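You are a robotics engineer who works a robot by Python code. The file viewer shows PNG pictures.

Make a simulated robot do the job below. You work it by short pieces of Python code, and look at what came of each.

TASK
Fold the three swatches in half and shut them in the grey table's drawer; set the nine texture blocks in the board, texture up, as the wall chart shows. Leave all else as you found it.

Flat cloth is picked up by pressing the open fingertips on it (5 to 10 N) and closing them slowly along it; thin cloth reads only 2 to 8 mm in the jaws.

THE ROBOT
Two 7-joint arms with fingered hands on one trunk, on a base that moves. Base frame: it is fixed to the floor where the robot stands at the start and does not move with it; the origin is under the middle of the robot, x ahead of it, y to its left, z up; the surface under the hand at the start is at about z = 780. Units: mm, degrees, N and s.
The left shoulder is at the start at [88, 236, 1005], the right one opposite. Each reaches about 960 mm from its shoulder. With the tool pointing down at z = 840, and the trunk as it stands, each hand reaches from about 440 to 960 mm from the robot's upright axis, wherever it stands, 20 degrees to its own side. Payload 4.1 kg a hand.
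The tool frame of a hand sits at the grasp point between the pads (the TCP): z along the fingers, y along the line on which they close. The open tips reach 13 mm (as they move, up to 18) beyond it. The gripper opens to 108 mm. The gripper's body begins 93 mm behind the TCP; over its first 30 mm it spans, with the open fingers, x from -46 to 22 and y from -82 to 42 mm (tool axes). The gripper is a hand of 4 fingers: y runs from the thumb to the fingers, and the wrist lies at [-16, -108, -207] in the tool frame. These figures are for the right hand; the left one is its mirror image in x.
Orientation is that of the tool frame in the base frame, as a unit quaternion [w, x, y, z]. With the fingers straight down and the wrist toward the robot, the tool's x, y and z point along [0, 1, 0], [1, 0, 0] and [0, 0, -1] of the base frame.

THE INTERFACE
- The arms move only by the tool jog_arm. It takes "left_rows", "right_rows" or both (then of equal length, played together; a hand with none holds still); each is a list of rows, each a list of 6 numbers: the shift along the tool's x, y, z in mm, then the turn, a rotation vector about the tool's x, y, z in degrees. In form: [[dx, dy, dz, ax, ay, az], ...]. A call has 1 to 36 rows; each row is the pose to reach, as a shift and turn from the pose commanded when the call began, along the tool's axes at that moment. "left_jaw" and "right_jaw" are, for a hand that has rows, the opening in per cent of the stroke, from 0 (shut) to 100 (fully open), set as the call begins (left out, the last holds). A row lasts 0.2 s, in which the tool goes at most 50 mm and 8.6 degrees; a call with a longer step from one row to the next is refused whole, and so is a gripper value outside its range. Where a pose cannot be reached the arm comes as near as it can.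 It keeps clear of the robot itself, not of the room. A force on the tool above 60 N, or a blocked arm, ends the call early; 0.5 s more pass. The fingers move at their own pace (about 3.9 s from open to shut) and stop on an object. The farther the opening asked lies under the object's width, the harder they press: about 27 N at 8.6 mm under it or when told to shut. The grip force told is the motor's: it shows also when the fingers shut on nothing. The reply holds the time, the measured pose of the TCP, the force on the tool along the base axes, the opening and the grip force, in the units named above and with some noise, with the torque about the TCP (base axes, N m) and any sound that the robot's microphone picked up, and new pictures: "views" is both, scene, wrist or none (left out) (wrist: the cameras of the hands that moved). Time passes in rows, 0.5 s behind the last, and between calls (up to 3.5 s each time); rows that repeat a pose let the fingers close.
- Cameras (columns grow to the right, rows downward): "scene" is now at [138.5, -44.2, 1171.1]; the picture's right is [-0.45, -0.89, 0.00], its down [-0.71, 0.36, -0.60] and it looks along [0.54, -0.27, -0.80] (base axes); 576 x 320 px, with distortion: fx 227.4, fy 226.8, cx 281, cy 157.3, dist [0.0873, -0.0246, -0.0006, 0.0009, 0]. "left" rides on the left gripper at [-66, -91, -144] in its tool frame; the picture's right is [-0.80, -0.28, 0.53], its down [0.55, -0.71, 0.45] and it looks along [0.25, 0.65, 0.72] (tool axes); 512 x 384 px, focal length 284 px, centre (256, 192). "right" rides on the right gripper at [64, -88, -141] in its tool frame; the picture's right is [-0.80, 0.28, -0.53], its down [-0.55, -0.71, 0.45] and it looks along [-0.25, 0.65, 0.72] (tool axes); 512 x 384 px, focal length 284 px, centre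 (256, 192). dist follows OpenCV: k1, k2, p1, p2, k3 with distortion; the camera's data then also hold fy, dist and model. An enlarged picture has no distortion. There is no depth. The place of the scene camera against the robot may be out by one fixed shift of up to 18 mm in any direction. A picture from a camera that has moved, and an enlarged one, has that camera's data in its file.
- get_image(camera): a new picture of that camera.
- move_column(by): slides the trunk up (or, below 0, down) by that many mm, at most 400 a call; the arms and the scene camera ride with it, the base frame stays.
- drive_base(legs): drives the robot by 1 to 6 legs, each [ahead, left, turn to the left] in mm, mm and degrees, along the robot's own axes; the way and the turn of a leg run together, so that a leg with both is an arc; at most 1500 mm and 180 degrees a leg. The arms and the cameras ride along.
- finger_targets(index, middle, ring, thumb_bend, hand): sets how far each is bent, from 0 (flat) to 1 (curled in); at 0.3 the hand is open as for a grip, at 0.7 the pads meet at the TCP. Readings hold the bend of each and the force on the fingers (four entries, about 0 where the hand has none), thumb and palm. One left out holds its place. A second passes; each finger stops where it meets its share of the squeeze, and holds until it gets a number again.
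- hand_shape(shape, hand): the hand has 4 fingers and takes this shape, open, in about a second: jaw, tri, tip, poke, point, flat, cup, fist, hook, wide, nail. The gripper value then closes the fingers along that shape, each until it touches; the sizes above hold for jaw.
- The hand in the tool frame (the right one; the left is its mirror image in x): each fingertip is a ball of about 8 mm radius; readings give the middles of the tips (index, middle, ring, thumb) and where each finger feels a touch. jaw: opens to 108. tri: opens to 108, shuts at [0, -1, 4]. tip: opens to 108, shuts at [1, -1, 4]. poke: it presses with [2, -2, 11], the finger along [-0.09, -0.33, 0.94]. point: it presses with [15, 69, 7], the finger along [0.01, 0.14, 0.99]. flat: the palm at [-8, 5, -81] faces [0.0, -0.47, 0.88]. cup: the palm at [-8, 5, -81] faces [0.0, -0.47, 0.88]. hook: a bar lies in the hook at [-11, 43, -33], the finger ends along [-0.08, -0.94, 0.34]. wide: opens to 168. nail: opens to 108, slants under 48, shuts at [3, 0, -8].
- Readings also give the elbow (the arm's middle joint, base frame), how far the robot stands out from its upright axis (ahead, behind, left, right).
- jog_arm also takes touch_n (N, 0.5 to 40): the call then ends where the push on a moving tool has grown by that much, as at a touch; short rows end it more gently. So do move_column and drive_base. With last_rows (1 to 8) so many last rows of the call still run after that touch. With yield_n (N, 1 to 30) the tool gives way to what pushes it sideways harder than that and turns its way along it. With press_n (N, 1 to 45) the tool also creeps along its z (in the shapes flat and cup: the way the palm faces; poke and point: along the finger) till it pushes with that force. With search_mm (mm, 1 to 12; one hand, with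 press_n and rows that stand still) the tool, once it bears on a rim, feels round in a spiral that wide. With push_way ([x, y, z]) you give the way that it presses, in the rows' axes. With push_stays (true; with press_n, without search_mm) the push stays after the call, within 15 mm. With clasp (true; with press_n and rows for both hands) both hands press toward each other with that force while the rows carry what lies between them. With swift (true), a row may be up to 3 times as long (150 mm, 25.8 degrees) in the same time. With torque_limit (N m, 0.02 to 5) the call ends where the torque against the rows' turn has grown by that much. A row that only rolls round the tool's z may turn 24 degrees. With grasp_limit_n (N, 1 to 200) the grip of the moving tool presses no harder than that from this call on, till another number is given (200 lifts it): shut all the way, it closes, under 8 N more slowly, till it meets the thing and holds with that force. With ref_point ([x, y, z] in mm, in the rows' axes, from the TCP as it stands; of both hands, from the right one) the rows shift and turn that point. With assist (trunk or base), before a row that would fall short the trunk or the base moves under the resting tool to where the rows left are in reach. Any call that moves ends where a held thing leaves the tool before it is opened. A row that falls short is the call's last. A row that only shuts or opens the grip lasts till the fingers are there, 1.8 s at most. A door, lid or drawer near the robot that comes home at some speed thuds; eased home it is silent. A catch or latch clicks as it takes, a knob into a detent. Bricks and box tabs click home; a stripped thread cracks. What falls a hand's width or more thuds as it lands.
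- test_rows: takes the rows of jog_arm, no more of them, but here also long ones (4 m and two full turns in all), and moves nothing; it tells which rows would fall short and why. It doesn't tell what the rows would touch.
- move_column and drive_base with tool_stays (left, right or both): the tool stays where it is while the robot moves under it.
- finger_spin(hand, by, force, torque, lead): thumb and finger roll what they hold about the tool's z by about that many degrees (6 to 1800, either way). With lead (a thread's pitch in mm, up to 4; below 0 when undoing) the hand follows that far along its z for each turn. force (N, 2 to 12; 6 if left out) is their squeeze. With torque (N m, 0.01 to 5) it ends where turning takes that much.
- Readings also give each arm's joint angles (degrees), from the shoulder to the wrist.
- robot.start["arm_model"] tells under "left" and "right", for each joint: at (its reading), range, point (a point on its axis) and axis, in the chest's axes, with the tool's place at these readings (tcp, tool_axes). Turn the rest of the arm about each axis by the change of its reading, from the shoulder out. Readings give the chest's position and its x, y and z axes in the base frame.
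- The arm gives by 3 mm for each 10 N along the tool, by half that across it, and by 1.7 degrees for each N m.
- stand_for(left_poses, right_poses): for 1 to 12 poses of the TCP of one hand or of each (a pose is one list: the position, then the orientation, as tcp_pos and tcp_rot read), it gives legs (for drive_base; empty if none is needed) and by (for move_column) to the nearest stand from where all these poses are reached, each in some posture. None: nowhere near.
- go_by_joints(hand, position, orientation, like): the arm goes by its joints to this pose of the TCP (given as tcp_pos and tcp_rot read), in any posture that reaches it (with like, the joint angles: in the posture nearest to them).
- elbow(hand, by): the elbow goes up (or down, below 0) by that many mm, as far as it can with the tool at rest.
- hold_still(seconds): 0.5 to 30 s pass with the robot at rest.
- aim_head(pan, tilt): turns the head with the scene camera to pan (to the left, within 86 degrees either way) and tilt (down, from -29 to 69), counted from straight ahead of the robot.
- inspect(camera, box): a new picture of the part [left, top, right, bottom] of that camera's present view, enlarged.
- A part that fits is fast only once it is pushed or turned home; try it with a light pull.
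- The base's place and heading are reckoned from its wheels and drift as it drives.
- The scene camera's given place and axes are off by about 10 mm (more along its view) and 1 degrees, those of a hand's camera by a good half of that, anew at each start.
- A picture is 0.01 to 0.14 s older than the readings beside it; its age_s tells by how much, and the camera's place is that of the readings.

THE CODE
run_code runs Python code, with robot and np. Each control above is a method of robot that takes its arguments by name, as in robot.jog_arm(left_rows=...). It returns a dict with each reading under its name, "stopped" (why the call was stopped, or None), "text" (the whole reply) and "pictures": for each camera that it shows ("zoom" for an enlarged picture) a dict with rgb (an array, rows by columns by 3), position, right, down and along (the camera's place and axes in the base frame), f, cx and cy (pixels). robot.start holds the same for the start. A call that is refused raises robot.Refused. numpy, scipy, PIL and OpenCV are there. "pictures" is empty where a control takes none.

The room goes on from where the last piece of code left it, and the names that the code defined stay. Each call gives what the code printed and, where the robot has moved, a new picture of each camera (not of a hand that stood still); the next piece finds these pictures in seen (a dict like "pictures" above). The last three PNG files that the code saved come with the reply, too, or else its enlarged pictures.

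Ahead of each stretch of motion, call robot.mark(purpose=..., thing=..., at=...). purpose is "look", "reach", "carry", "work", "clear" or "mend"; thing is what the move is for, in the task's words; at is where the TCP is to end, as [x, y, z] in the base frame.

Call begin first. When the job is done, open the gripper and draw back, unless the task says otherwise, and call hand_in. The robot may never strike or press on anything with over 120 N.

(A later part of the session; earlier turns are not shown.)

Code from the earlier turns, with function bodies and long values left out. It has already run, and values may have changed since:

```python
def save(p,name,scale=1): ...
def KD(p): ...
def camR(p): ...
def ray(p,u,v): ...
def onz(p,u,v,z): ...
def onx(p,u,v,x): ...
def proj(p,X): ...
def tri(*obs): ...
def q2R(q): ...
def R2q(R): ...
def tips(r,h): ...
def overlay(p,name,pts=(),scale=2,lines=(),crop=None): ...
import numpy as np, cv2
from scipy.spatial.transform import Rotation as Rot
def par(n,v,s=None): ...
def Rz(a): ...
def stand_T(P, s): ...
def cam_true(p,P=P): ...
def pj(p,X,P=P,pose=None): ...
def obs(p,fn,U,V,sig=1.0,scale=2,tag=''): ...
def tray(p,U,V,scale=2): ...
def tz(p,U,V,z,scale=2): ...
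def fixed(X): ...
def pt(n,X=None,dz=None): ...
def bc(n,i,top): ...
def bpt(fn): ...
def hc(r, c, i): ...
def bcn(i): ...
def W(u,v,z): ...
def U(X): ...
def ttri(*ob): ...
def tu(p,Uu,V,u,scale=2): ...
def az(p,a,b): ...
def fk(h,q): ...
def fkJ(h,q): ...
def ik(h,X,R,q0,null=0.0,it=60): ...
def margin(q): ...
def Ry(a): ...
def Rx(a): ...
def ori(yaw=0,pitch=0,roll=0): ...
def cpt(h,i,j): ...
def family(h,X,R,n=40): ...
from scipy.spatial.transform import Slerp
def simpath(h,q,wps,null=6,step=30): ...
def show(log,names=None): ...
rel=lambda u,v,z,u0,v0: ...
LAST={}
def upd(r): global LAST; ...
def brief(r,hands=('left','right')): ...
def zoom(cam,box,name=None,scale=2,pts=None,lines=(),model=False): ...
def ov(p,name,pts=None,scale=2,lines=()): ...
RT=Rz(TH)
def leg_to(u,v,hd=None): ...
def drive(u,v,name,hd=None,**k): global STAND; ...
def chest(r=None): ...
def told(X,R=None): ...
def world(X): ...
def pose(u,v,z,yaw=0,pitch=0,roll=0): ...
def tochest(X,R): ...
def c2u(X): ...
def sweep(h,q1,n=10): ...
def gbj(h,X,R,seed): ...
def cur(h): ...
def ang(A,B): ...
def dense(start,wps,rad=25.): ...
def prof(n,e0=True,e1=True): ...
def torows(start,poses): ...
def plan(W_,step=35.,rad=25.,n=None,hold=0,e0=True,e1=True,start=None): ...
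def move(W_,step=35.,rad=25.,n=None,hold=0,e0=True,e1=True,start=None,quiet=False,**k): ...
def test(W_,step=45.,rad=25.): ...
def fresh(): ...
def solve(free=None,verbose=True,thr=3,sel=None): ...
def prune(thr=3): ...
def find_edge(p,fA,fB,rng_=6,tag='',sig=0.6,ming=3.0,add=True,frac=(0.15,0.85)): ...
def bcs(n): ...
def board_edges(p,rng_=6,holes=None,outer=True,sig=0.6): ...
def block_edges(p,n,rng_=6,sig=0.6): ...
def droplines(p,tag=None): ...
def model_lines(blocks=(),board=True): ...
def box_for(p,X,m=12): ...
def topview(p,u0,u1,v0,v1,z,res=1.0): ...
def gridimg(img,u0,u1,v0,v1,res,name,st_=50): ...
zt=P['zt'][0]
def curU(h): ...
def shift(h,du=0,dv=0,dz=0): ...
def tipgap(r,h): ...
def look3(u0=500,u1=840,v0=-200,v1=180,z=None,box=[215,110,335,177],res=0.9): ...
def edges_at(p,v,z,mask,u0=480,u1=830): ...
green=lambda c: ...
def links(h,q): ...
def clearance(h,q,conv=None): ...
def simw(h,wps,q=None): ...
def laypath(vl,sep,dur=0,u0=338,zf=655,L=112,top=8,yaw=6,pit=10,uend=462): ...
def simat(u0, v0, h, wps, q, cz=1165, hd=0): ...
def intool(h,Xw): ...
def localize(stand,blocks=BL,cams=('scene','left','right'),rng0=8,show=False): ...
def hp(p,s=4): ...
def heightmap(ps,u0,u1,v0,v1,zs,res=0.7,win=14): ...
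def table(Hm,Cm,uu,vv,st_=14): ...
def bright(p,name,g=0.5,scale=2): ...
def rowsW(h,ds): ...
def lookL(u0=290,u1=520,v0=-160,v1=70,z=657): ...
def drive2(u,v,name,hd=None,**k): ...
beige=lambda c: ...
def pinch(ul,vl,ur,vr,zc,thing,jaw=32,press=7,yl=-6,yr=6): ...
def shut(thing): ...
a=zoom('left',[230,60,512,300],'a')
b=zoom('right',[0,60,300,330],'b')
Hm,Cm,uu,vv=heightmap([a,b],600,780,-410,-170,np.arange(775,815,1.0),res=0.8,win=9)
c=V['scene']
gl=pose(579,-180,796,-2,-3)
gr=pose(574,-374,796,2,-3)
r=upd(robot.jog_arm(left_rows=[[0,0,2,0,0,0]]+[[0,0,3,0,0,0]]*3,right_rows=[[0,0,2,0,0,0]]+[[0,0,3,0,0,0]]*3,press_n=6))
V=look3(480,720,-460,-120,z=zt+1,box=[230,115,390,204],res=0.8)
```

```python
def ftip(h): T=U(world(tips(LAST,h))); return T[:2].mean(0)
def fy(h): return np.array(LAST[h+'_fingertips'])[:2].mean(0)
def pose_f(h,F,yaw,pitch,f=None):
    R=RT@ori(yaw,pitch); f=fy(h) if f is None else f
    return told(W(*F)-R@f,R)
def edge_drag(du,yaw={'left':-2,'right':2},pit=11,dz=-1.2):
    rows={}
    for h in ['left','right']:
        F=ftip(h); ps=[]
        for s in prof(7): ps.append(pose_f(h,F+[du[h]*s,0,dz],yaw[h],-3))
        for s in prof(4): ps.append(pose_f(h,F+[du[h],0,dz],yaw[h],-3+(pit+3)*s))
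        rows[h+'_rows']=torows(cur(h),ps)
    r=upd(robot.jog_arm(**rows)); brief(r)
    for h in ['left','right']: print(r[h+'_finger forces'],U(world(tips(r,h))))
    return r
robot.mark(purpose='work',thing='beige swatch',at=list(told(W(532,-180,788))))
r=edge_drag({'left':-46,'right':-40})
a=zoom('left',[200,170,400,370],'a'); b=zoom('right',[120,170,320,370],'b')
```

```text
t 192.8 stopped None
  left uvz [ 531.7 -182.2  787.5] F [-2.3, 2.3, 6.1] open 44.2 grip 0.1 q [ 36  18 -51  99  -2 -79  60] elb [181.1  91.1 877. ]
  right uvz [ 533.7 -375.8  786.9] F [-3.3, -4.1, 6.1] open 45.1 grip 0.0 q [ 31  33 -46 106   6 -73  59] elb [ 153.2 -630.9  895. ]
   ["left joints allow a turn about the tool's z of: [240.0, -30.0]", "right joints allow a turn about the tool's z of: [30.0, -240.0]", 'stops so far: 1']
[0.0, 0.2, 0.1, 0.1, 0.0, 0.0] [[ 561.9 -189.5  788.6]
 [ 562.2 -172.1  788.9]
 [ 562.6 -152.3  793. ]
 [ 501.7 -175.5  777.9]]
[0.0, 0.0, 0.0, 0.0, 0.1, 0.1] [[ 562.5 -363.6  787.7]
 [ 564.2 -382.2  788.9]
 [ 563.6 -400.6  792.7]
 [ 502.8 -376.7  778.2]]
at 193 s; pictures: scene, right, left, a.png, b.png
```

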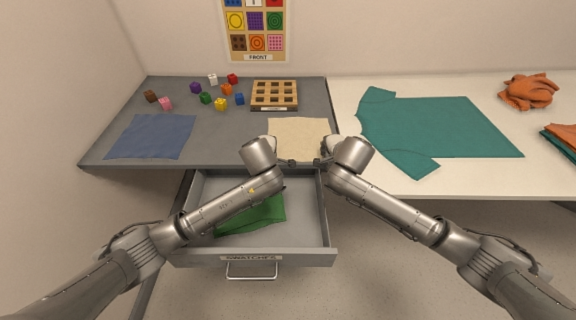

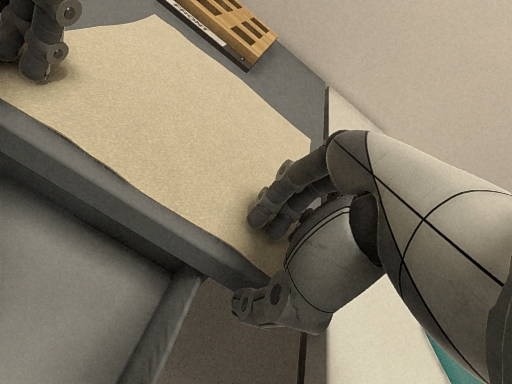

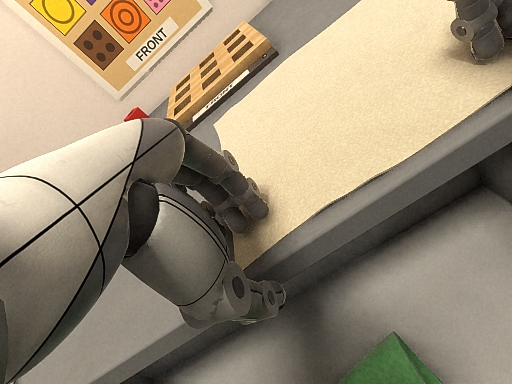

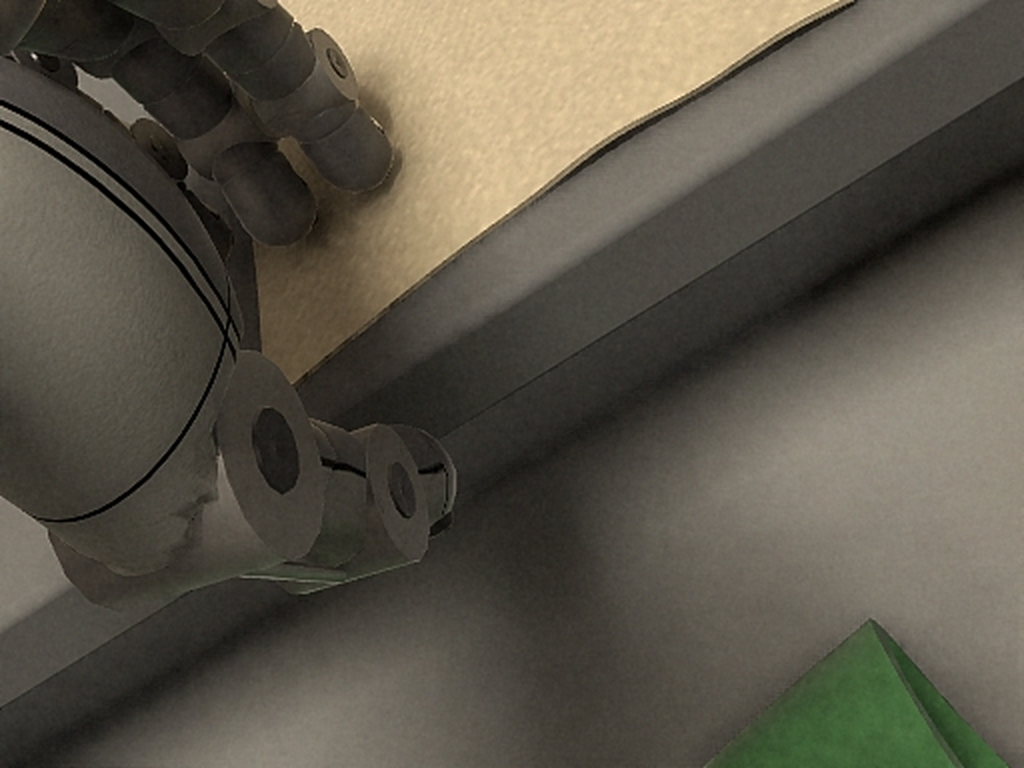

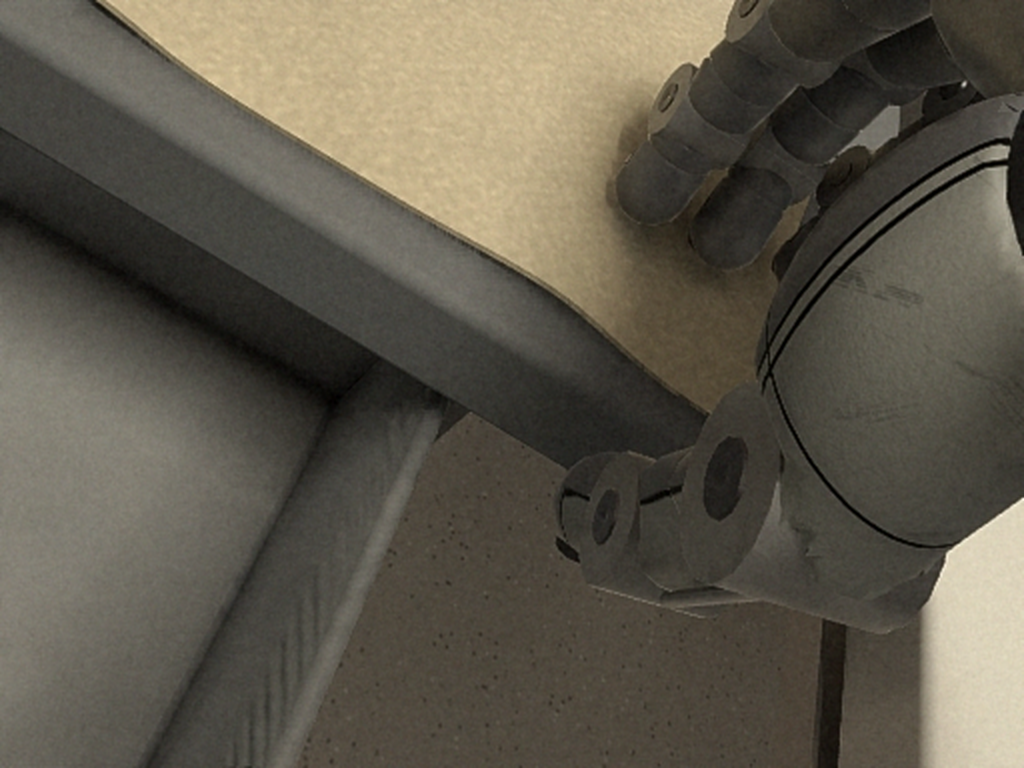

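```python
print('left edge',U(tz(a,300,380,782)),U(tz(a,400,297,782)),U(tz(a,550,180,782)),'table',U(tz(a,450,340,781)),tu(a,500,405,520))
print('right edge',U(tz(b,700,410,782)),U(tz(b,620,345,782)),U(tz(b,400,203,782)),'table',U(tz(b,400,275,781)),tu(b,400,368,520))
V=look3(480,800,-460,-120,z=zt+1,box=[230,100,390,189],res=0.8)
```

```text
left edge [ 529.4 -162.8  782. ] [ 532.4 -186.2  782. ] [ 535.3 -219.3  782. ] table [ 519.3 -191.9  781. ] [ 520.  -187.7  757.8]
right edge [ 526.6 -386.1  782. ] [ 529.5 -367.6  782. ] [ 530.3 -321.5  782. ] table [ 518.4 -327.3  781. ] [ 520.  -338.9  756.9]
at 193 s; pictures: t.png, top2.png
```

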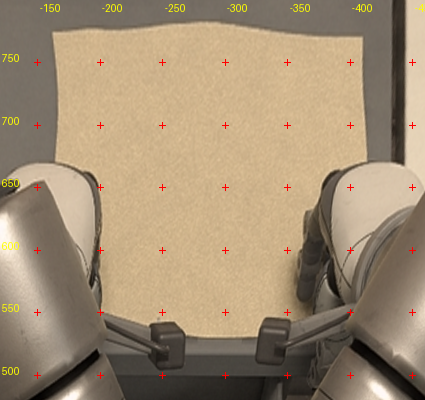

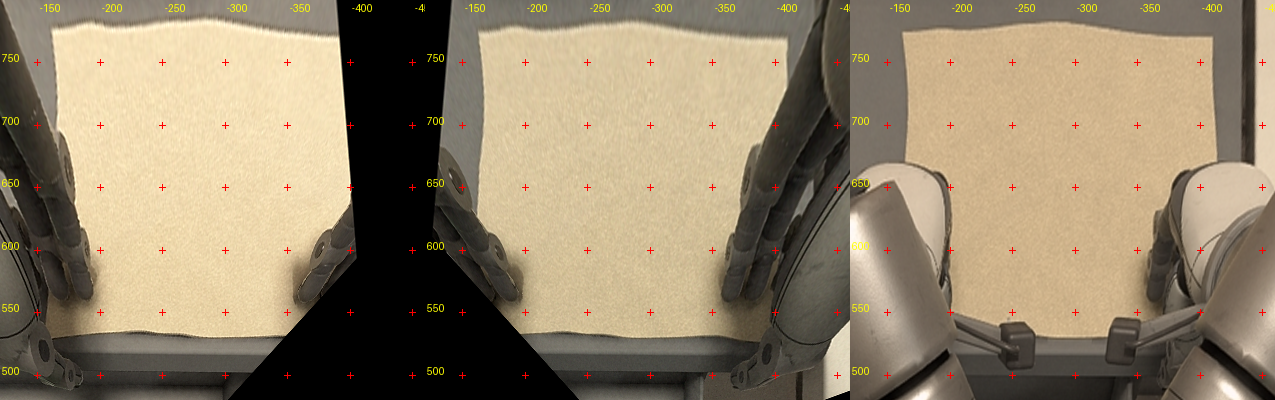

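```python
FU={'left':587,'right':584}; YW={'left':-2,'right':2}; rows={}
for h in FU:
    F=ftip(h); f1=fy(h)+[0,9.7,0]
    X1,R1=pose_f(h,[FU[h],F[1],F[2]],YW[h],8.6,f1); X0,R0_=cur(h)
    ps=[(X0+(X1-X0)*s+[0,0,dz],Slerp([0,1],Rot.from_matrix([R0_,R1]))(s).as_matrix()) for s,dz in [(0.0,5),(0.25,7),(0.5,7),(0.75,7),(1,6),(1,3),(1,1)]]
    rows[h+'_rows']=torows(cur(h),ps)
r=upd(robot.jog_arm(**rows,left_jaw=59,right_jaw=59))
r=upd(robot.jog_arm(left_rows=[[0,0,1.5,0,0,0]]*4,right_rows=[[0,0,1.5,0,0,0]]*4,press_n=6)); brief(r)
for h in FU: print(U(world(tips(r,h))))
def edge_close(uth=510.,dz=-0.8):
    rows={}
    for h in ['left','right']:
        T=U(world(tips(LAST,h))); D=T[:2,0].mean()-T[3,0]; n=(D-17)/5.55; du=(uth-T[3,0])-(D-17)/2
        _,R=cur(h); dzz=(D-17)/2*(R[2,1])+dz    # keep the fingers down as they come in
        rows[h+'_rows']=rowsW(h,[(du*min(k/n,1),0,dzz*min(k/n,1)) for k in range(1,15)])
    r=upd(robot.jog_arm(**rows,left_jaw=0,right_jaw=0)); brief(r)
    for h in ['left','right']: print(r[h+'_finger forces'],U(world(tips(r,h))),tipgap(r,h))
    return r
if min(r['left_ft_force'][2],r['right_ft_force'][2])>3.5:
    r=edge_close()
    a=zoom('left',[200,150,420,350],'a'); b=zoom('right',[100,150,320,350],'b')
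```

```text
t 196.0 stopped None
  left uvz [ 547.6 -182.1  787.5] F [-1.3, 3.3, 7.6] open 64.6 grip 0.1 q [ 38  18 -50  96   2 -78  60] elb [193.9  85.6 888. ]
  right uvz [ 545.2 -376.7  786.6] F [0.3, -1.9, 5.6] open 65.0 grip 0.1 q [ 32  33 -46 104   9 -72  57] elb [ 164.8 -627.4  903. ]
   ["left joints allow a turn about the tool's z of: [220.0, -30.0]", "right joints allow a turn about the tool's z of: [30.0, -230.0]", 'stops so far: 1']
[[ 586.9 -188.5  790.5]
 [ 587.5 -170.4  789.4]
 [ 587.7 -151.6  794.2]
 [ 509.9 -174.1  778.3]]
[[ 583.5 -363.6  789.7]
 [ 583.9 -382.6  789.6]
 [ 584.6 -400.9  793.3]
 [ 505.  -379.3  777.8]]
t 199.2 stopped None
  left uvz [ 517.9 -182.4  789.1] F [1.8, 2.5, 3.6] open 40.1 grip 0.0 q [ 35  18 -50 101   0 -83  60] elb [180.  92. 877.]
  right uvz [ 519.5 -376.8  788.3] F [1.6, -1.4, 0.6] open 37.4 grip 0.0 q [ 30  34 -46 109   8 -75  58] elb [ 150.5 -634.3  896. ]
   ["left joints allow a turn about the tool's z of: [240.0, -30.0]", "right joints allow a turn about the tool's z of: [30.0, -240.0]", 'stops so far: 1']
[0.0, 0.0, 3.8, 0.0, 0.0, 0.0] [[ 557.2 -188.8  791.5]
 [ 564.1 -171.1  791.2]
 [ 521.3 -152.1  788.9]
 [ 507.  -180.5  784.1]] [51.4 58.3]
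[0.0, 0.1, 0.0, 0.0, 0.0, 0.0] [[ 556.4 -363.3  790.6]
 [ 562.2 -381.2  790.6]
 [ 523.6 -401.3  789. ]
 [ 507.9 -373.2  783.8]] [49.9 55.3]
at 200 s; pictures: scene, right, left, a.png, b.png
```

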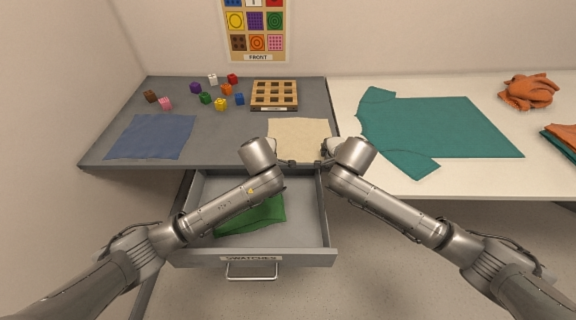

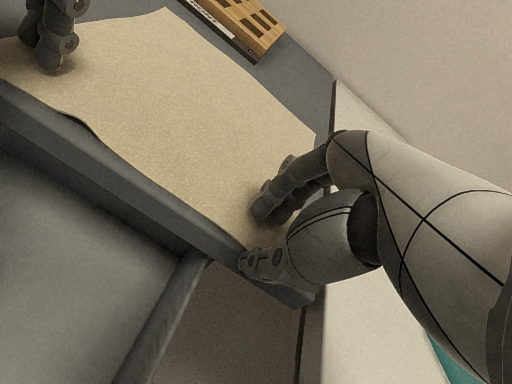

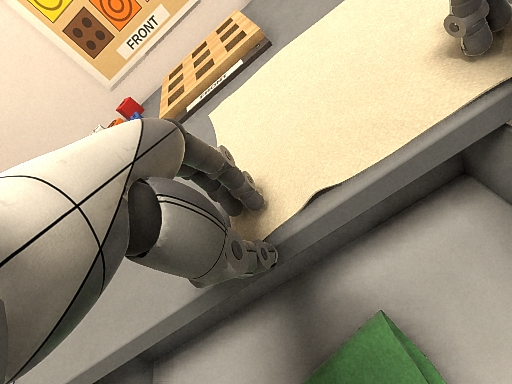

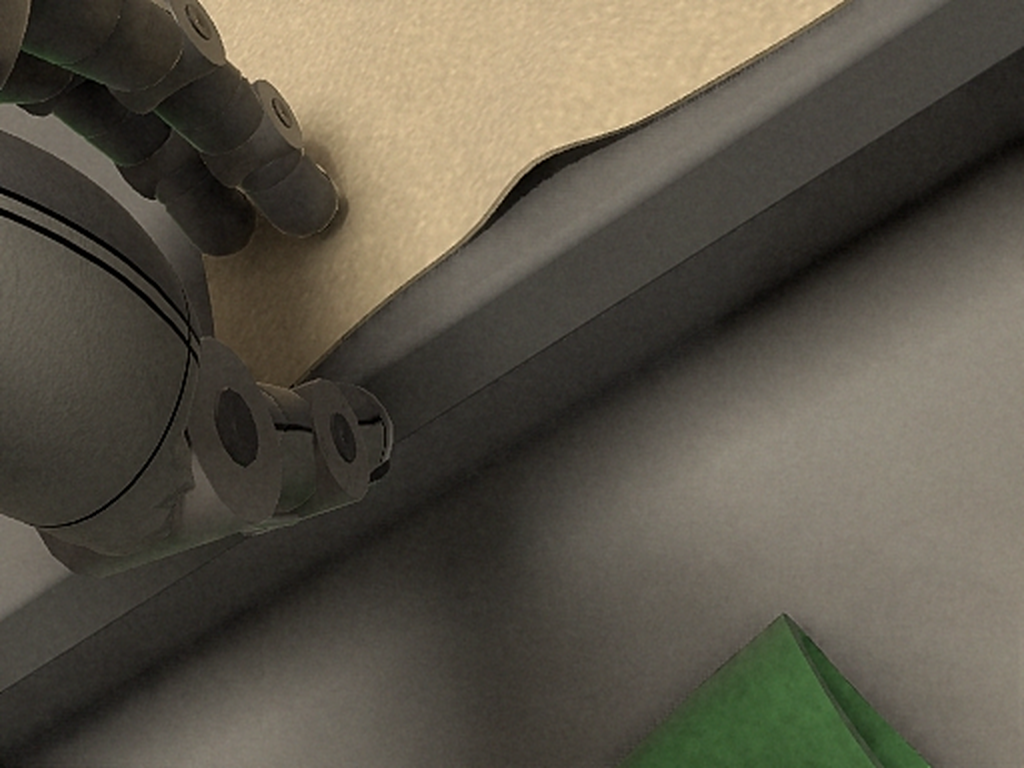

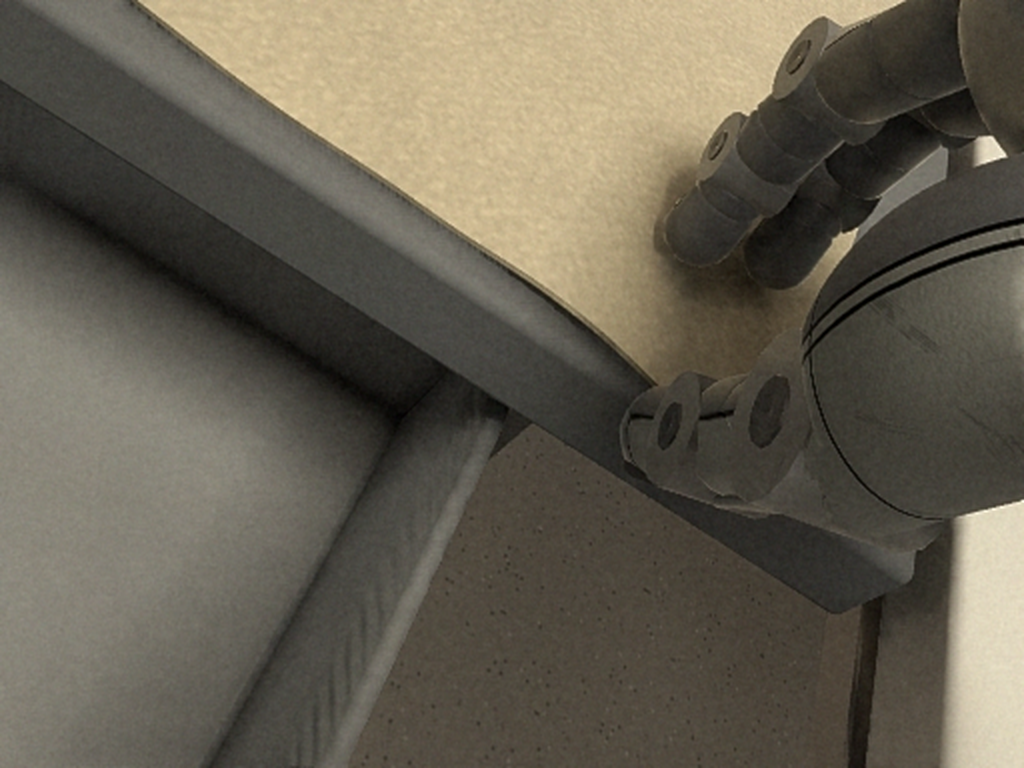

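```python
import inspect as _i
from PIL import Image
print(LAST['text'])
pics={}
for c in ['scene','left','right']:
    r=robot.get_image(camera=c); upd(r); pics[c]=r['pictures'][c]
    Image.fromarray(pics[c]['rgb']).resize((pics[c]['rgb'].shape[1]*2,pics[c]['rgb'].shape[0]*2),Image.LANCZOS).save(f'{c}_now.png')
print(curU('left'),curU('right'))
print(tips(LAST,'left')); print(tips(LAST,'right'))
```

```text
t: 199.2
left_tcp_pos: [491.4, -245.0, 789.1]
left_tcp_rot: [0.054, 0.757, 0.649, 0.047]
left_ft_force: [1.8, 2.5, 3.6]
left_mean force: [1.8, 2.4, 3.69]
left_torque: [-0.08, -0.15, -0.31]
left_opening: 40.1
left_finger_force: 0.0
left_shape: jaw
left_bend: [0.47, 0.41, 0.71, 0.68]
left_finger forces: [0.0, 0.0, 3.8, 0.0, 0.0, 0.0]
left_fingertips: [[-7.9, 39.6, 3.3], [10.0, 45.8, 4.5], [27.6, 2.5, 0.6], [-1.3, -11.4, 3.4]]
left_touch: [-, -, [31.6, 0.8, 10.3], -]
left_joint angles: [35.4, 18.3, -50.3, 101.1, 0.5, -82.6, 60.1]
left_elbow: [190.0, 69.0, 877.0]
right_tcp_pos: [468.9, -438.1, 788.3]
right_tcp_rot: [0.056, 0.733, 0.676, 0.051]
right_ft_force: [1.6, -1.4, 0.6]
right_mean force: [2.19, -1.6, 0.57]
right_torque: [0.34, -0.08, 0.12]
right_opening: 37.4
right_finger_force: 0.0
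right_shape: jaw
right_bend: [0.47, 0.43, 0.71, 0.68]
right_finger forces: [0.0, 0.1, 0.0, 0.0, 0.0, 0.0]
right_fingertips: [[9.2, 38.1, 3.5], [-8.9, 43.1, 4.3], [-27.5, 4.0, -0.1], [1.2, -11.2, 2.8]]
right_joint angles: [30.1, 33.9, -45.8, 109.1, 7.9, -75.4, 57.7]
right_elbow: [71.0, -648.0, 896.0]
left joints allow a turn about the tool's z of: [240.0, -30.0]
right joints allow a turn about the tool's z of: [30.0, -240.0]
trunk travel left (down, up): [-672.0, 268.0]
robot x, y, heading: [-164.0, -201.3, -6.6]
stands out: [730.0, 290.0, 380.0, 500.0]
chest position: [-161.5, -203.4, 1165.0]
chest axes: [[0.9931, -0.1176, -0.0036], [0.1176, 0.9931, 0.0005], [0.0035, -0.001, 1.0]]
head pan, tilt: [0.1, 48.1]
stops so far: 1
[ 517.9 -179.6  789.1] [ 518.6 -374.   788.3]
[[ 529.4 -258.9  791.5]
 [ 538.4 -242.1  791.2]
 [ 498.1 -218.1  788.9]
 [ 480.5 -244.6  784.1]]
[[ 507.7 -432.   790.6]
 [ 511.3 -450.5  790.6]
 [ 470.6 -465.8  789. ]
 [ 458.4 -436.   783.8]]
at 200 s; pictures: scene_now.png, left_now.png, right_now.png
```

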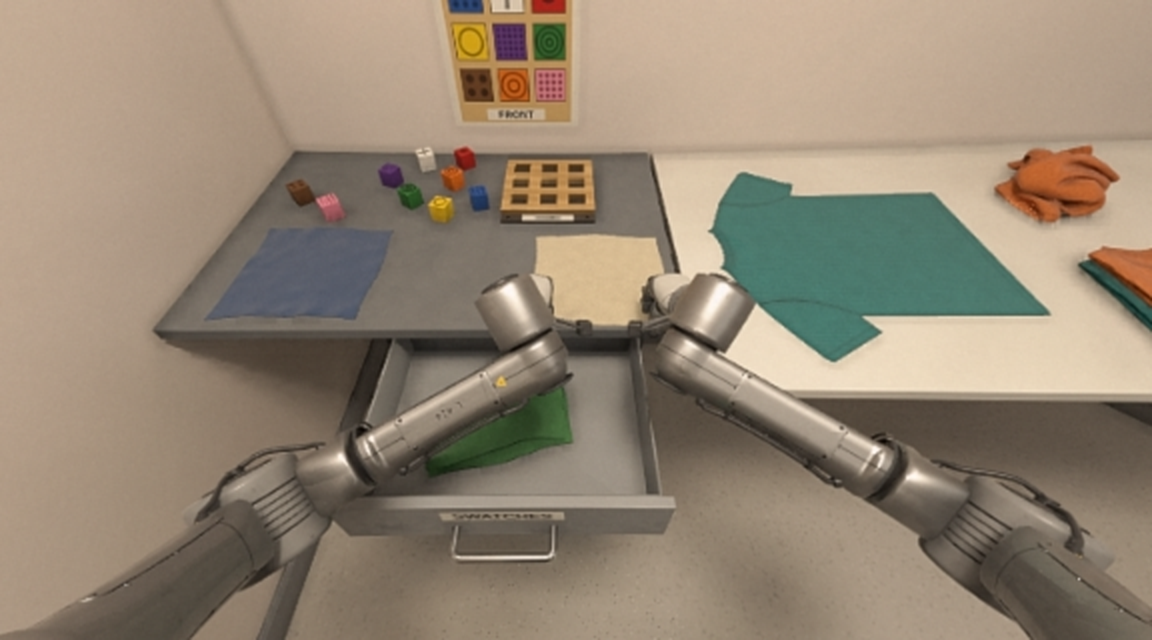

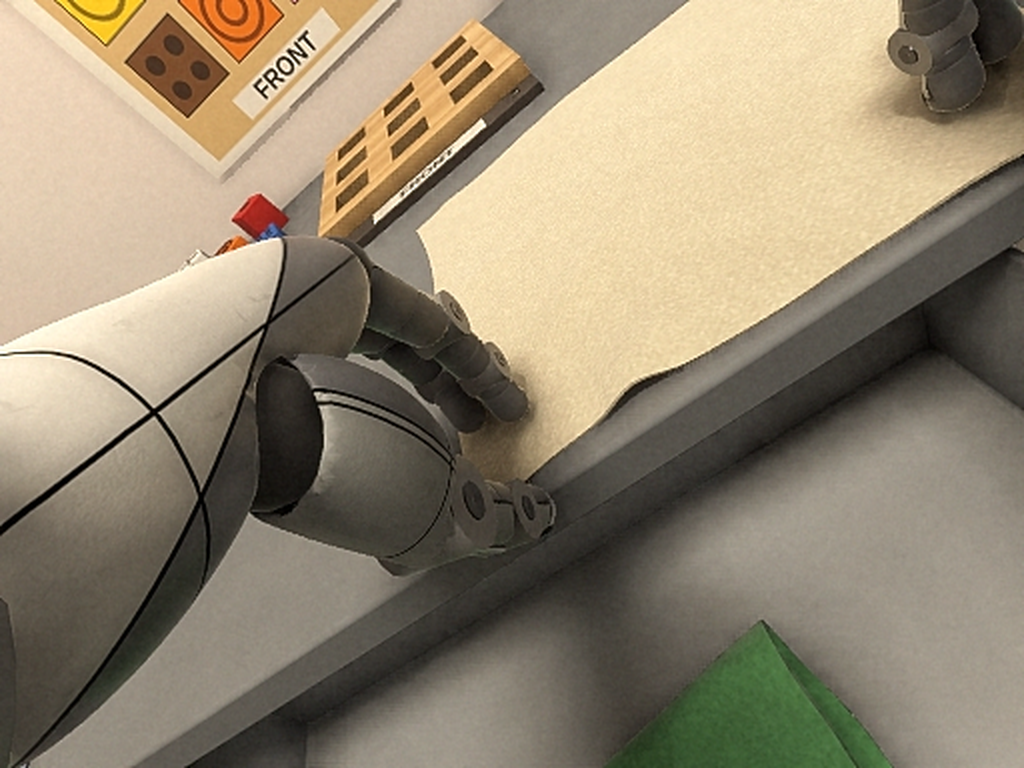

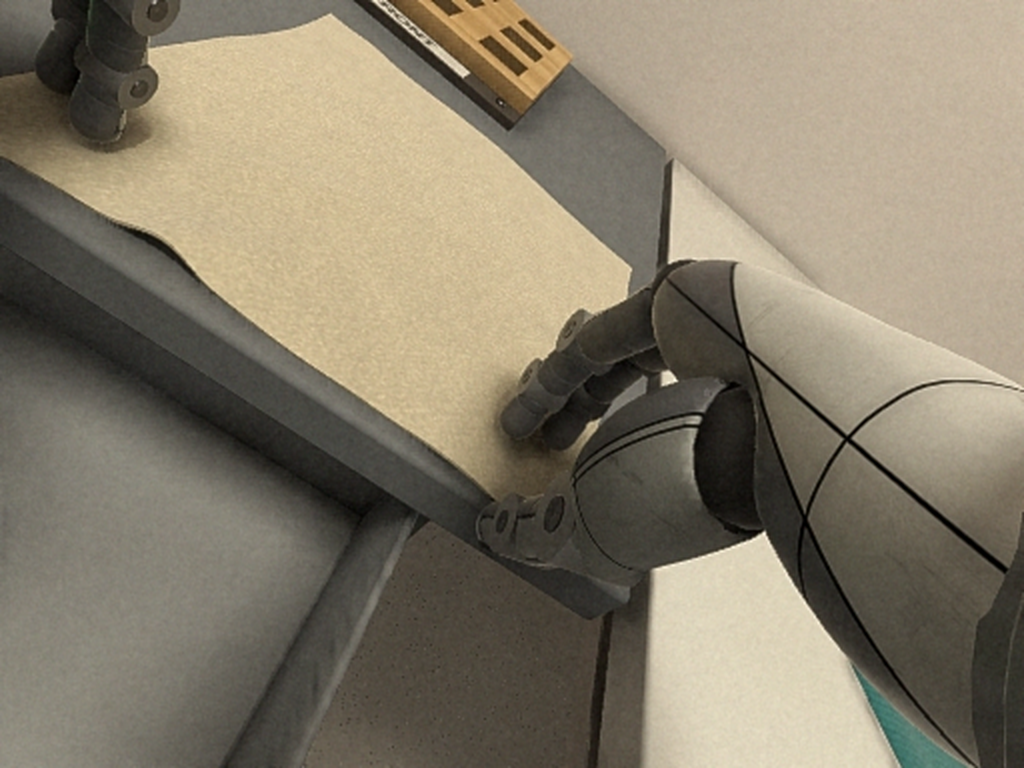

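```python
ims=[]
for c in ['scene','left','right']:
    p=pics[c]
    if c=='scene':
        r=robot.inspect(camera='scene',box=[250,105,350,175]); upd(r); p=r['pictures']['zoom']
        p['cam']=p.get('cam','scene')
        print({k:v for k,v in p.items() if k!='rgb'})
print({k:v for k,v in pics['left'].items() if k!='rgb'})
import dis
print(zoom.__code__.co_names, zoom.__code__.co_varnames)
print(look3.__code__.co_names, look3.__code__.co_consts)
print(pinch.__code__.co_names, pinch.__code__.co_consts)
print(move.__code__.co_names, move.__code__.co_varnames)
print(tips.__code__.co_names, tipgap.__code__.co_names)
look3(500,820,-440,-120,782,[250,105,350,175],0.6)
```

```text
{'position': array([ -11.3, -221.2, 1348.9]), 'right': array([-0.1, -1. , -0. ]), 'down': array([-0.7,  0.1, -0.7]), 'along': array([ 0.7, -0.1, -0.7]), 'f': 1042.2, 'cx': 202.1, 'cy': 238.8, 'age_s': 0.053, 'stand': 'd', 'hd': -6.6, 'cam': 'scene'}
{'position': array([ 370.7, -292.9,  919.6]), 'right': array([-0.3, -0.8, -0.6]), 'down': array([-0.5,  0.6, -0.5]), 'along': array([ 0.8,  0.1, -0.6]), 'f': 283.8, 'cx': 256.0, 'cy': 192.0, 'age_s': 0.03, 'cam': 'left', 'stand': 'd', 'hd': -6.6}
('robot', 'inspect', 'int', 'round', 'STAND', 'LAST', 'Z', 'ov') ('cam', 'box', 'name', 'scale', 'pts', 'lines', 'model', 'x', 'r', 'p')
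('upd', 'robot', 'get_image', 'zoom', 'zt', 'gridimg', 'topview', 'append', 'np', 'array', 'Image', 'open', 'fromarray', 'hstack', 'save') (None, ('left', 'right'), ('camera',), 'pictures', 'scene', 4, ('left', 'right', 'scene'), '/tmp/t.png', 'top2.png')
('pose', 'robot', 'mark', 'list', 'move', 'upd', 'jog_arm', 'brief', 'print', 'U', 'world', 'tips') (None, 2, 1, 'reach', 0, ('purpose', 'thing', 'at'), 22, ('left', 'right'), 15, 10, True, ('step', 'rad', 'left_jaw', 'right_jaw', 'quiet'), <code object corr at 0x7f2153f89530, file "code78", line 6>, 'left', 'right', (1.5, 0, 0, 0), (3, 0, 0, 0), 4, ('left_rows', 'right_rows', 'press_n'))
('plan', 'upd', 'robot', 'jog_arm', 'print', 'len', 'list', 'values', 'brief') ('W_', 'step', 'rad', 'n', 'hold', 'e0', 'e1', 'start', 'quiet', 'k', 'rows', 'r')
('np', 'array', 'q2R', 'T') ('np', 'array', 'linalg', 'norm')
at 200 s; pictures: t.png, top2.png
```

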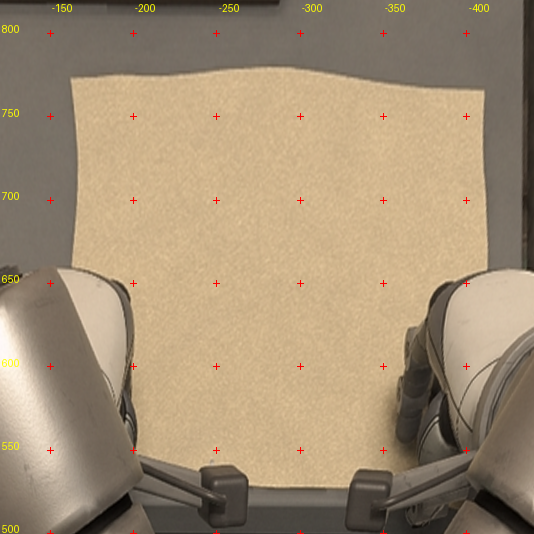

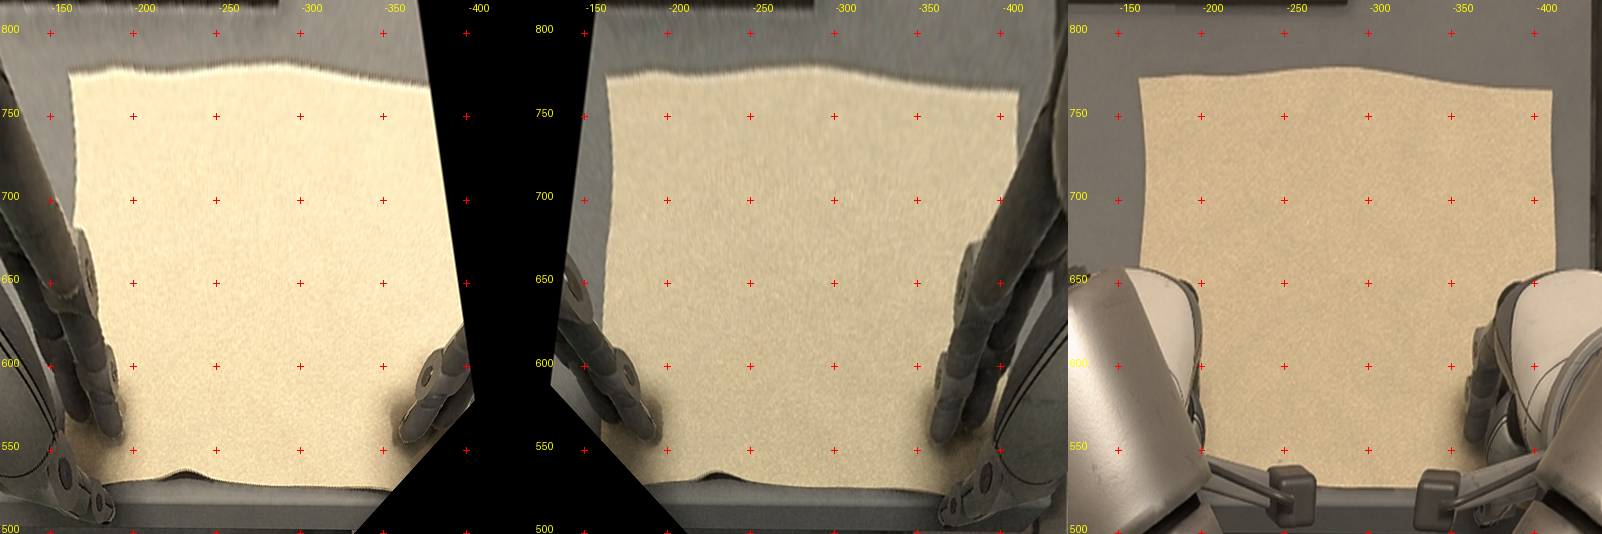

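```python
def ff(r=None):
    r=r or LAST
    for h in ['left','right']:
        print(h,'ff',r[h+'_finger forces'],'open',r[h+'_opening'],'grip',r[h+'_finger_force'],'F',r.get(h+'_mean force',r[h+'_ft_force']),'tcp',np.round(curU(h),1))
        print('   tips',np.round(np.array(r[h+'_fingertips']),1).tolist())
robot.mark(purpose='mend',thing='beige swatch',at=list(map(float,W(651,-190,793))))
Wp={'left':[pose(519,-180,806,-2,6),pose(590,-186,814,-2,2),pose(649,-190,808,-2,-0.6),pose(651,-190,796,-2,-0.6)],
    'right':[pose(520,-374,806,2,6),pose(587,-380,814,2,2),pose(643,-385,808,2,-0.6),pose(645,-385,796,2,-0.6)]}
r=move(Wp,step=22,rad=12,left_jaw=33,right_jaw=33,quiet=True)
ff(r)
r=robot.jog_arm(left_rows=[[0,0,1.5,0,0,0]]+[[0,0,3,0,0,0]]*4,right_rows=[[0,0,1.5,0,0,0]]+[[0,0,3,0,0,0]]*4,press_n=9); upd(r)
print(r['stopped']); ff(r)
```

```text
left ff [0.1, 0.0, 0.0, 0.1, 0.1, 0.0] open 34.6 grip 0.0 F [-0.9, -0.9, 1.1] tcp [ 650.4 -190.2  794.1]
   tips [[-8.2, 24.9, 5.1], [9.8, 25.5, 4.6], [27.6, 25.5, -0.1], [2.1, -26.2, 2.8]]
right ff [0.1, 0.0, 0.0, 0.0, 0.1, 0.0] open 34.3 grip 0.1 F [0.1, -1.0, 0.6] tcp [ 644.7 -385.1  794.4]
   tips [[9.0, 25.3, 3.8], [-8.9, 25.6, 4.3], [-28.1, 25.7, -0.5], [-1.9, -25.4, 2.9]]
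None
left ff [0.0, 0.1, 0.1, 0.0, 0.0, 0.0] open 34.8 grip 0.1 F [-0.75, 0.73, 9.25] tcp [ 651.  -189.7  793.3]
   tips [[-9.0, 25.5, 3.4], [9.8, 25.5, 4.6], [27.6, 25.5, -0.1], [2.1, -26.2, 2.8]]
right ff [0.0, 0.0, 0.0, 0.0, 0.0, 0.1] open 35.8 grip 0.1 F [0.47, -1.84, 10.07] tcp [ 645.  -384.8  792.2]
   tips [[9.0, 25.3, 3.8], [-9.8, 25.5, 4.0], [-28.1, 25.7, -0.5], [-1.9, -25.4, 2.9]]
at 204 s; pictures: scene, right, left
```

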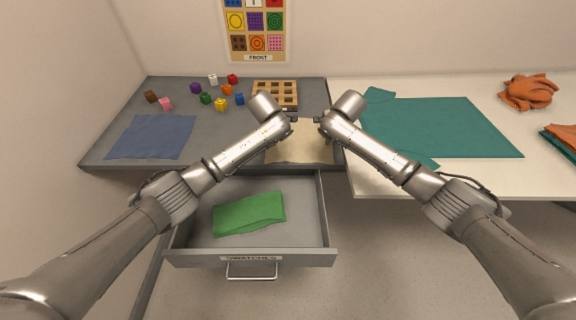

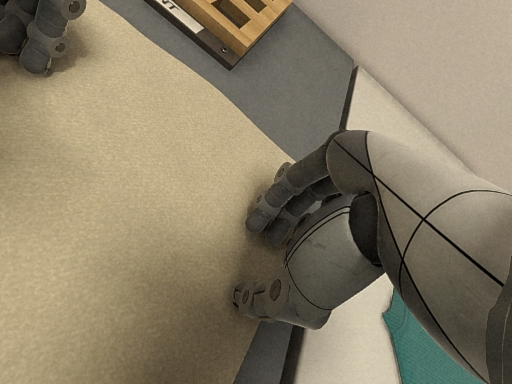

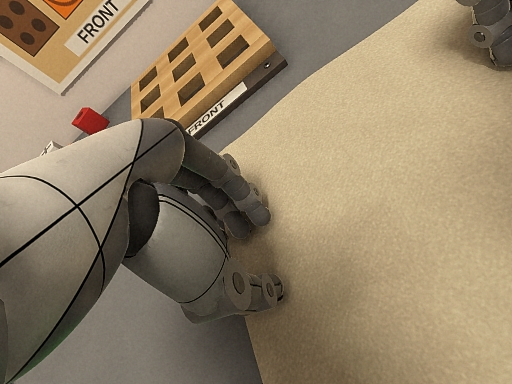

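```python
for h in ['left','right']:
    t=np.array(LAST[h+'_torque']); F=np.array(LAST[h+'_mean force'])
    c,s=np.cos(np.radians(-7.1)),np.sin(np.radians(-7.1))
    tu_=c*t[0]+s*t[1]; tv_=-s*t[0]+c*t[1]
    print(h,t,'tau_u,tau_v',tu_,tv_,'contact offset du,dv',-tv_/F[2]*1000,tu_/F[2]*1000)
    R=q2R(LAST[h+'_tcp_rot']); print(' y axis',R[:,1],' x axis',R[:,0])
    print(tips(LAST,h))
a=robot.inspect(camera='left',box=[190,170,330,320])['pictures']['zoom']['rgb']
b=robot.inspect(camera='right',box=[190,180,330,330])['pictures']['zoom']['rgb']
Image.fromarray(np.hstack([a,b])).resize((a.shape[1]*4,a.shape[0]*2)).save('z.png')
```

```text
left [ 0.  -0.3  0.2] tau_u,tau_v 0.050711806703217475 -0.3262335247348064 contact offset du,dv 35.268489160519614 5.482357481428916
 y axis [ 1.  -0.2 -0. ]  x axis [ 0.2  1.  -0. ]
[[ 646.2 -283.8  789.9]
 [ 649.1 -265.2  788.6]
 [ 651.8 -247.6  793.2]
 [ 596.8 -264.9  790.6]]
right [ 0.2 -0.1  0.2] tau_u,tau_v 0.2443397389295419 -0.019952242476556192 contact offset du,dv 1.9813547643054807 24.264125017829382
 y axis [ 1.  -0.1 -0. ]  x axis [0.1 1.  0. ]
[[ 619.  -457.1  788.2]
 [ 617.7 -475.9  788. ]
 [ 616.4 -494.1  792.4]
 [ 567.6 -463.8  789.5]]
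at 204 s; pictures: none, as the robot has not moved
```

View z.png

```text
The path z.png is not an absolute path, it should start with `/`. Maybe you meant /z.png?
```

```python
import os; print(os.getcwd()); 
im=Image.open('z.png'); print(im.size); im.save('z2.png')
print(LAST['text'][:1500])
```

```text
/workdir/runs/start0
(2048, 768)
t: 203.9
left_tcp_pos: [622.4, -271.0, 793.3]
left_tcp_rot: [0.001, 0.759, 0.651, -0.003]
left_ft_force: [-1.2, 1.3, 9.4]
left_mean force: [-0.75, 0.73, 9.25]
left_torque: [0.01, -0.33, 0.19]
left_opening: 34.8
left_finger_force: 0.1
left_shape: jaw
left_bend: [0.57, 0.58, 0.57, 0.57]
left_finger forces: [0.0, 0.1, 0.1, 0.0, 0.0, 0.0]
left_fingertips: [[-9.0, 25.5, 3.4], [9.8, 25.5, 4.6], [27.6, 25.5, -0.1], [2.1, -26.2, 2.8]]
left_joint angles: [53.6, 11.6, -45.3, 66.6, 18.3, -70.9, 50.5]
left_elbow: [266.0, -11.0, 959.0]
right_tcp_pos: [593.1, -464.0, 792.2]
right_tcp_rot: [-0.004, 0.736, 0.677, -0.002]
right_ft_force: [0.3, -1.7, 8.8]
right_mean force: [0.47, -1.84, 10.07]
right_torque: [0.24, -0.05, 0.21]
right_opening: 35.8
right_finger_force: 0.1
right_shape: jaw
right_bend: [0.57, 0.57, 0.57, 0.57]
right_finger forces: [0.0, 0.0, 0.0, 0.0, 0.0, 0.1]
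right_fingertips: [[9.0, 25.3, 3.8], [-9.8, 25.5, 4.0], [-28.1, 25.7, -0.5], [-1.9, -25.4, 2.9]]
right_joint angles: [47.6, 28.3, -43.9, 78.6, 27.1, -69.0, 45.5]
right_elbow: [172.0, -602.0, 959.0]
left joints allow a turn about the tool's z of: [70.0, -30.0]
right joints allow a turn about the tool's z of: [30.0, -80.0]
trunk travel left (down, up): [-672.0, 268.0]
robot x, y, heading: [-164.1, -201.3, -6.6]
stands out: [860.0, 290.0, 320.0, 440.0]
chest position: [-162.7, -203.1, 1165.6]
chest axes: [[0.9931, -0.1176, -0.0025], [0.1176, 0.9931, 0.0003], [0.0025, -0.0006, 1.0]]
head pan, tilt: [0.1, 48.1]
stops so far: 1
at 204 s; pictures: none, as the robot has not moved
```

View /workdir/runs/start0/z2.png

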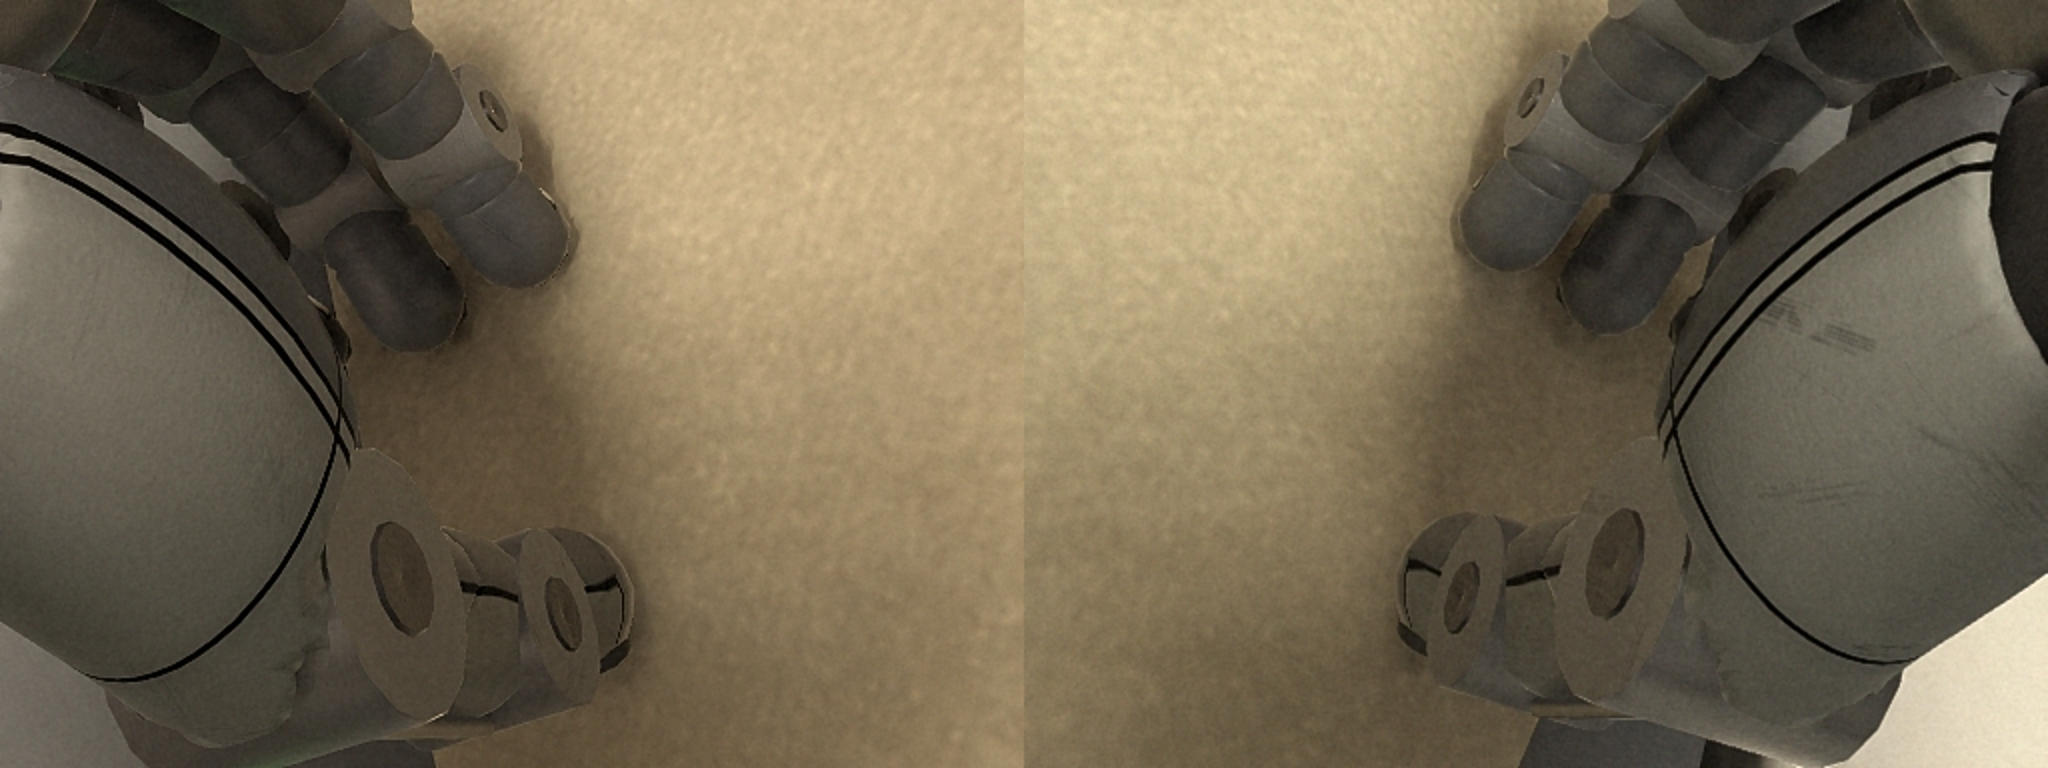

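```python
robot.mark(purpose='work',thing='beige swatch',at=list(map(float,W(651,-190,793))))
r=robot.jog_arm(left_rows=[[0]*6]*8,right_rows=[[0]*6]*8,left_jaw=0,right_jaw=0,press_n=9); upd(r)
print(r['stopped']); ff(r); print(tipgap(r,'left'),tipgap(r,'right'), r['left_torque'], r['right_torque'])
look3(500,820,-440,-120,782,[250,105,350,175],0.6)
```

```text
stopped in row 1 (left hand): the held thing left the tool; the commanded pose is now the measured one
left ff [0.0, 0.0, 0.0, 0.0, 0.0, 0.1] open 2.9 grip 0.0 F [2.0, 0.4, 3.6] tcp [ 652.4 -190.2  793.2]
   tips [[-8.4, 12.9, 4.1], [9.4, 9.9, 3.5], [28.3, 9.5, 0.6], [-1.7, -4.6, 3.0]]
right ff [0.0, 0.0, 0.0, 0.0, 0.1, 0.0] open 6.5 grip 27.0 F [-0.4, -1.1, 1.4] tcp [ 646.9 -384.   791.2]
   tips [[8.6, 11.9, 3.2], [-10.2, 4.4, 2.8], [-27.7, 7.6, 0.6], [3.2, 3.5, -1.5]]
[18.8 18.3] [11.  14.1] [0.04, 0.01, 0.03] [0.4, -0.2, 0.14]
at 207 s; pictures: scene, right, left, t.png, top2.png
```

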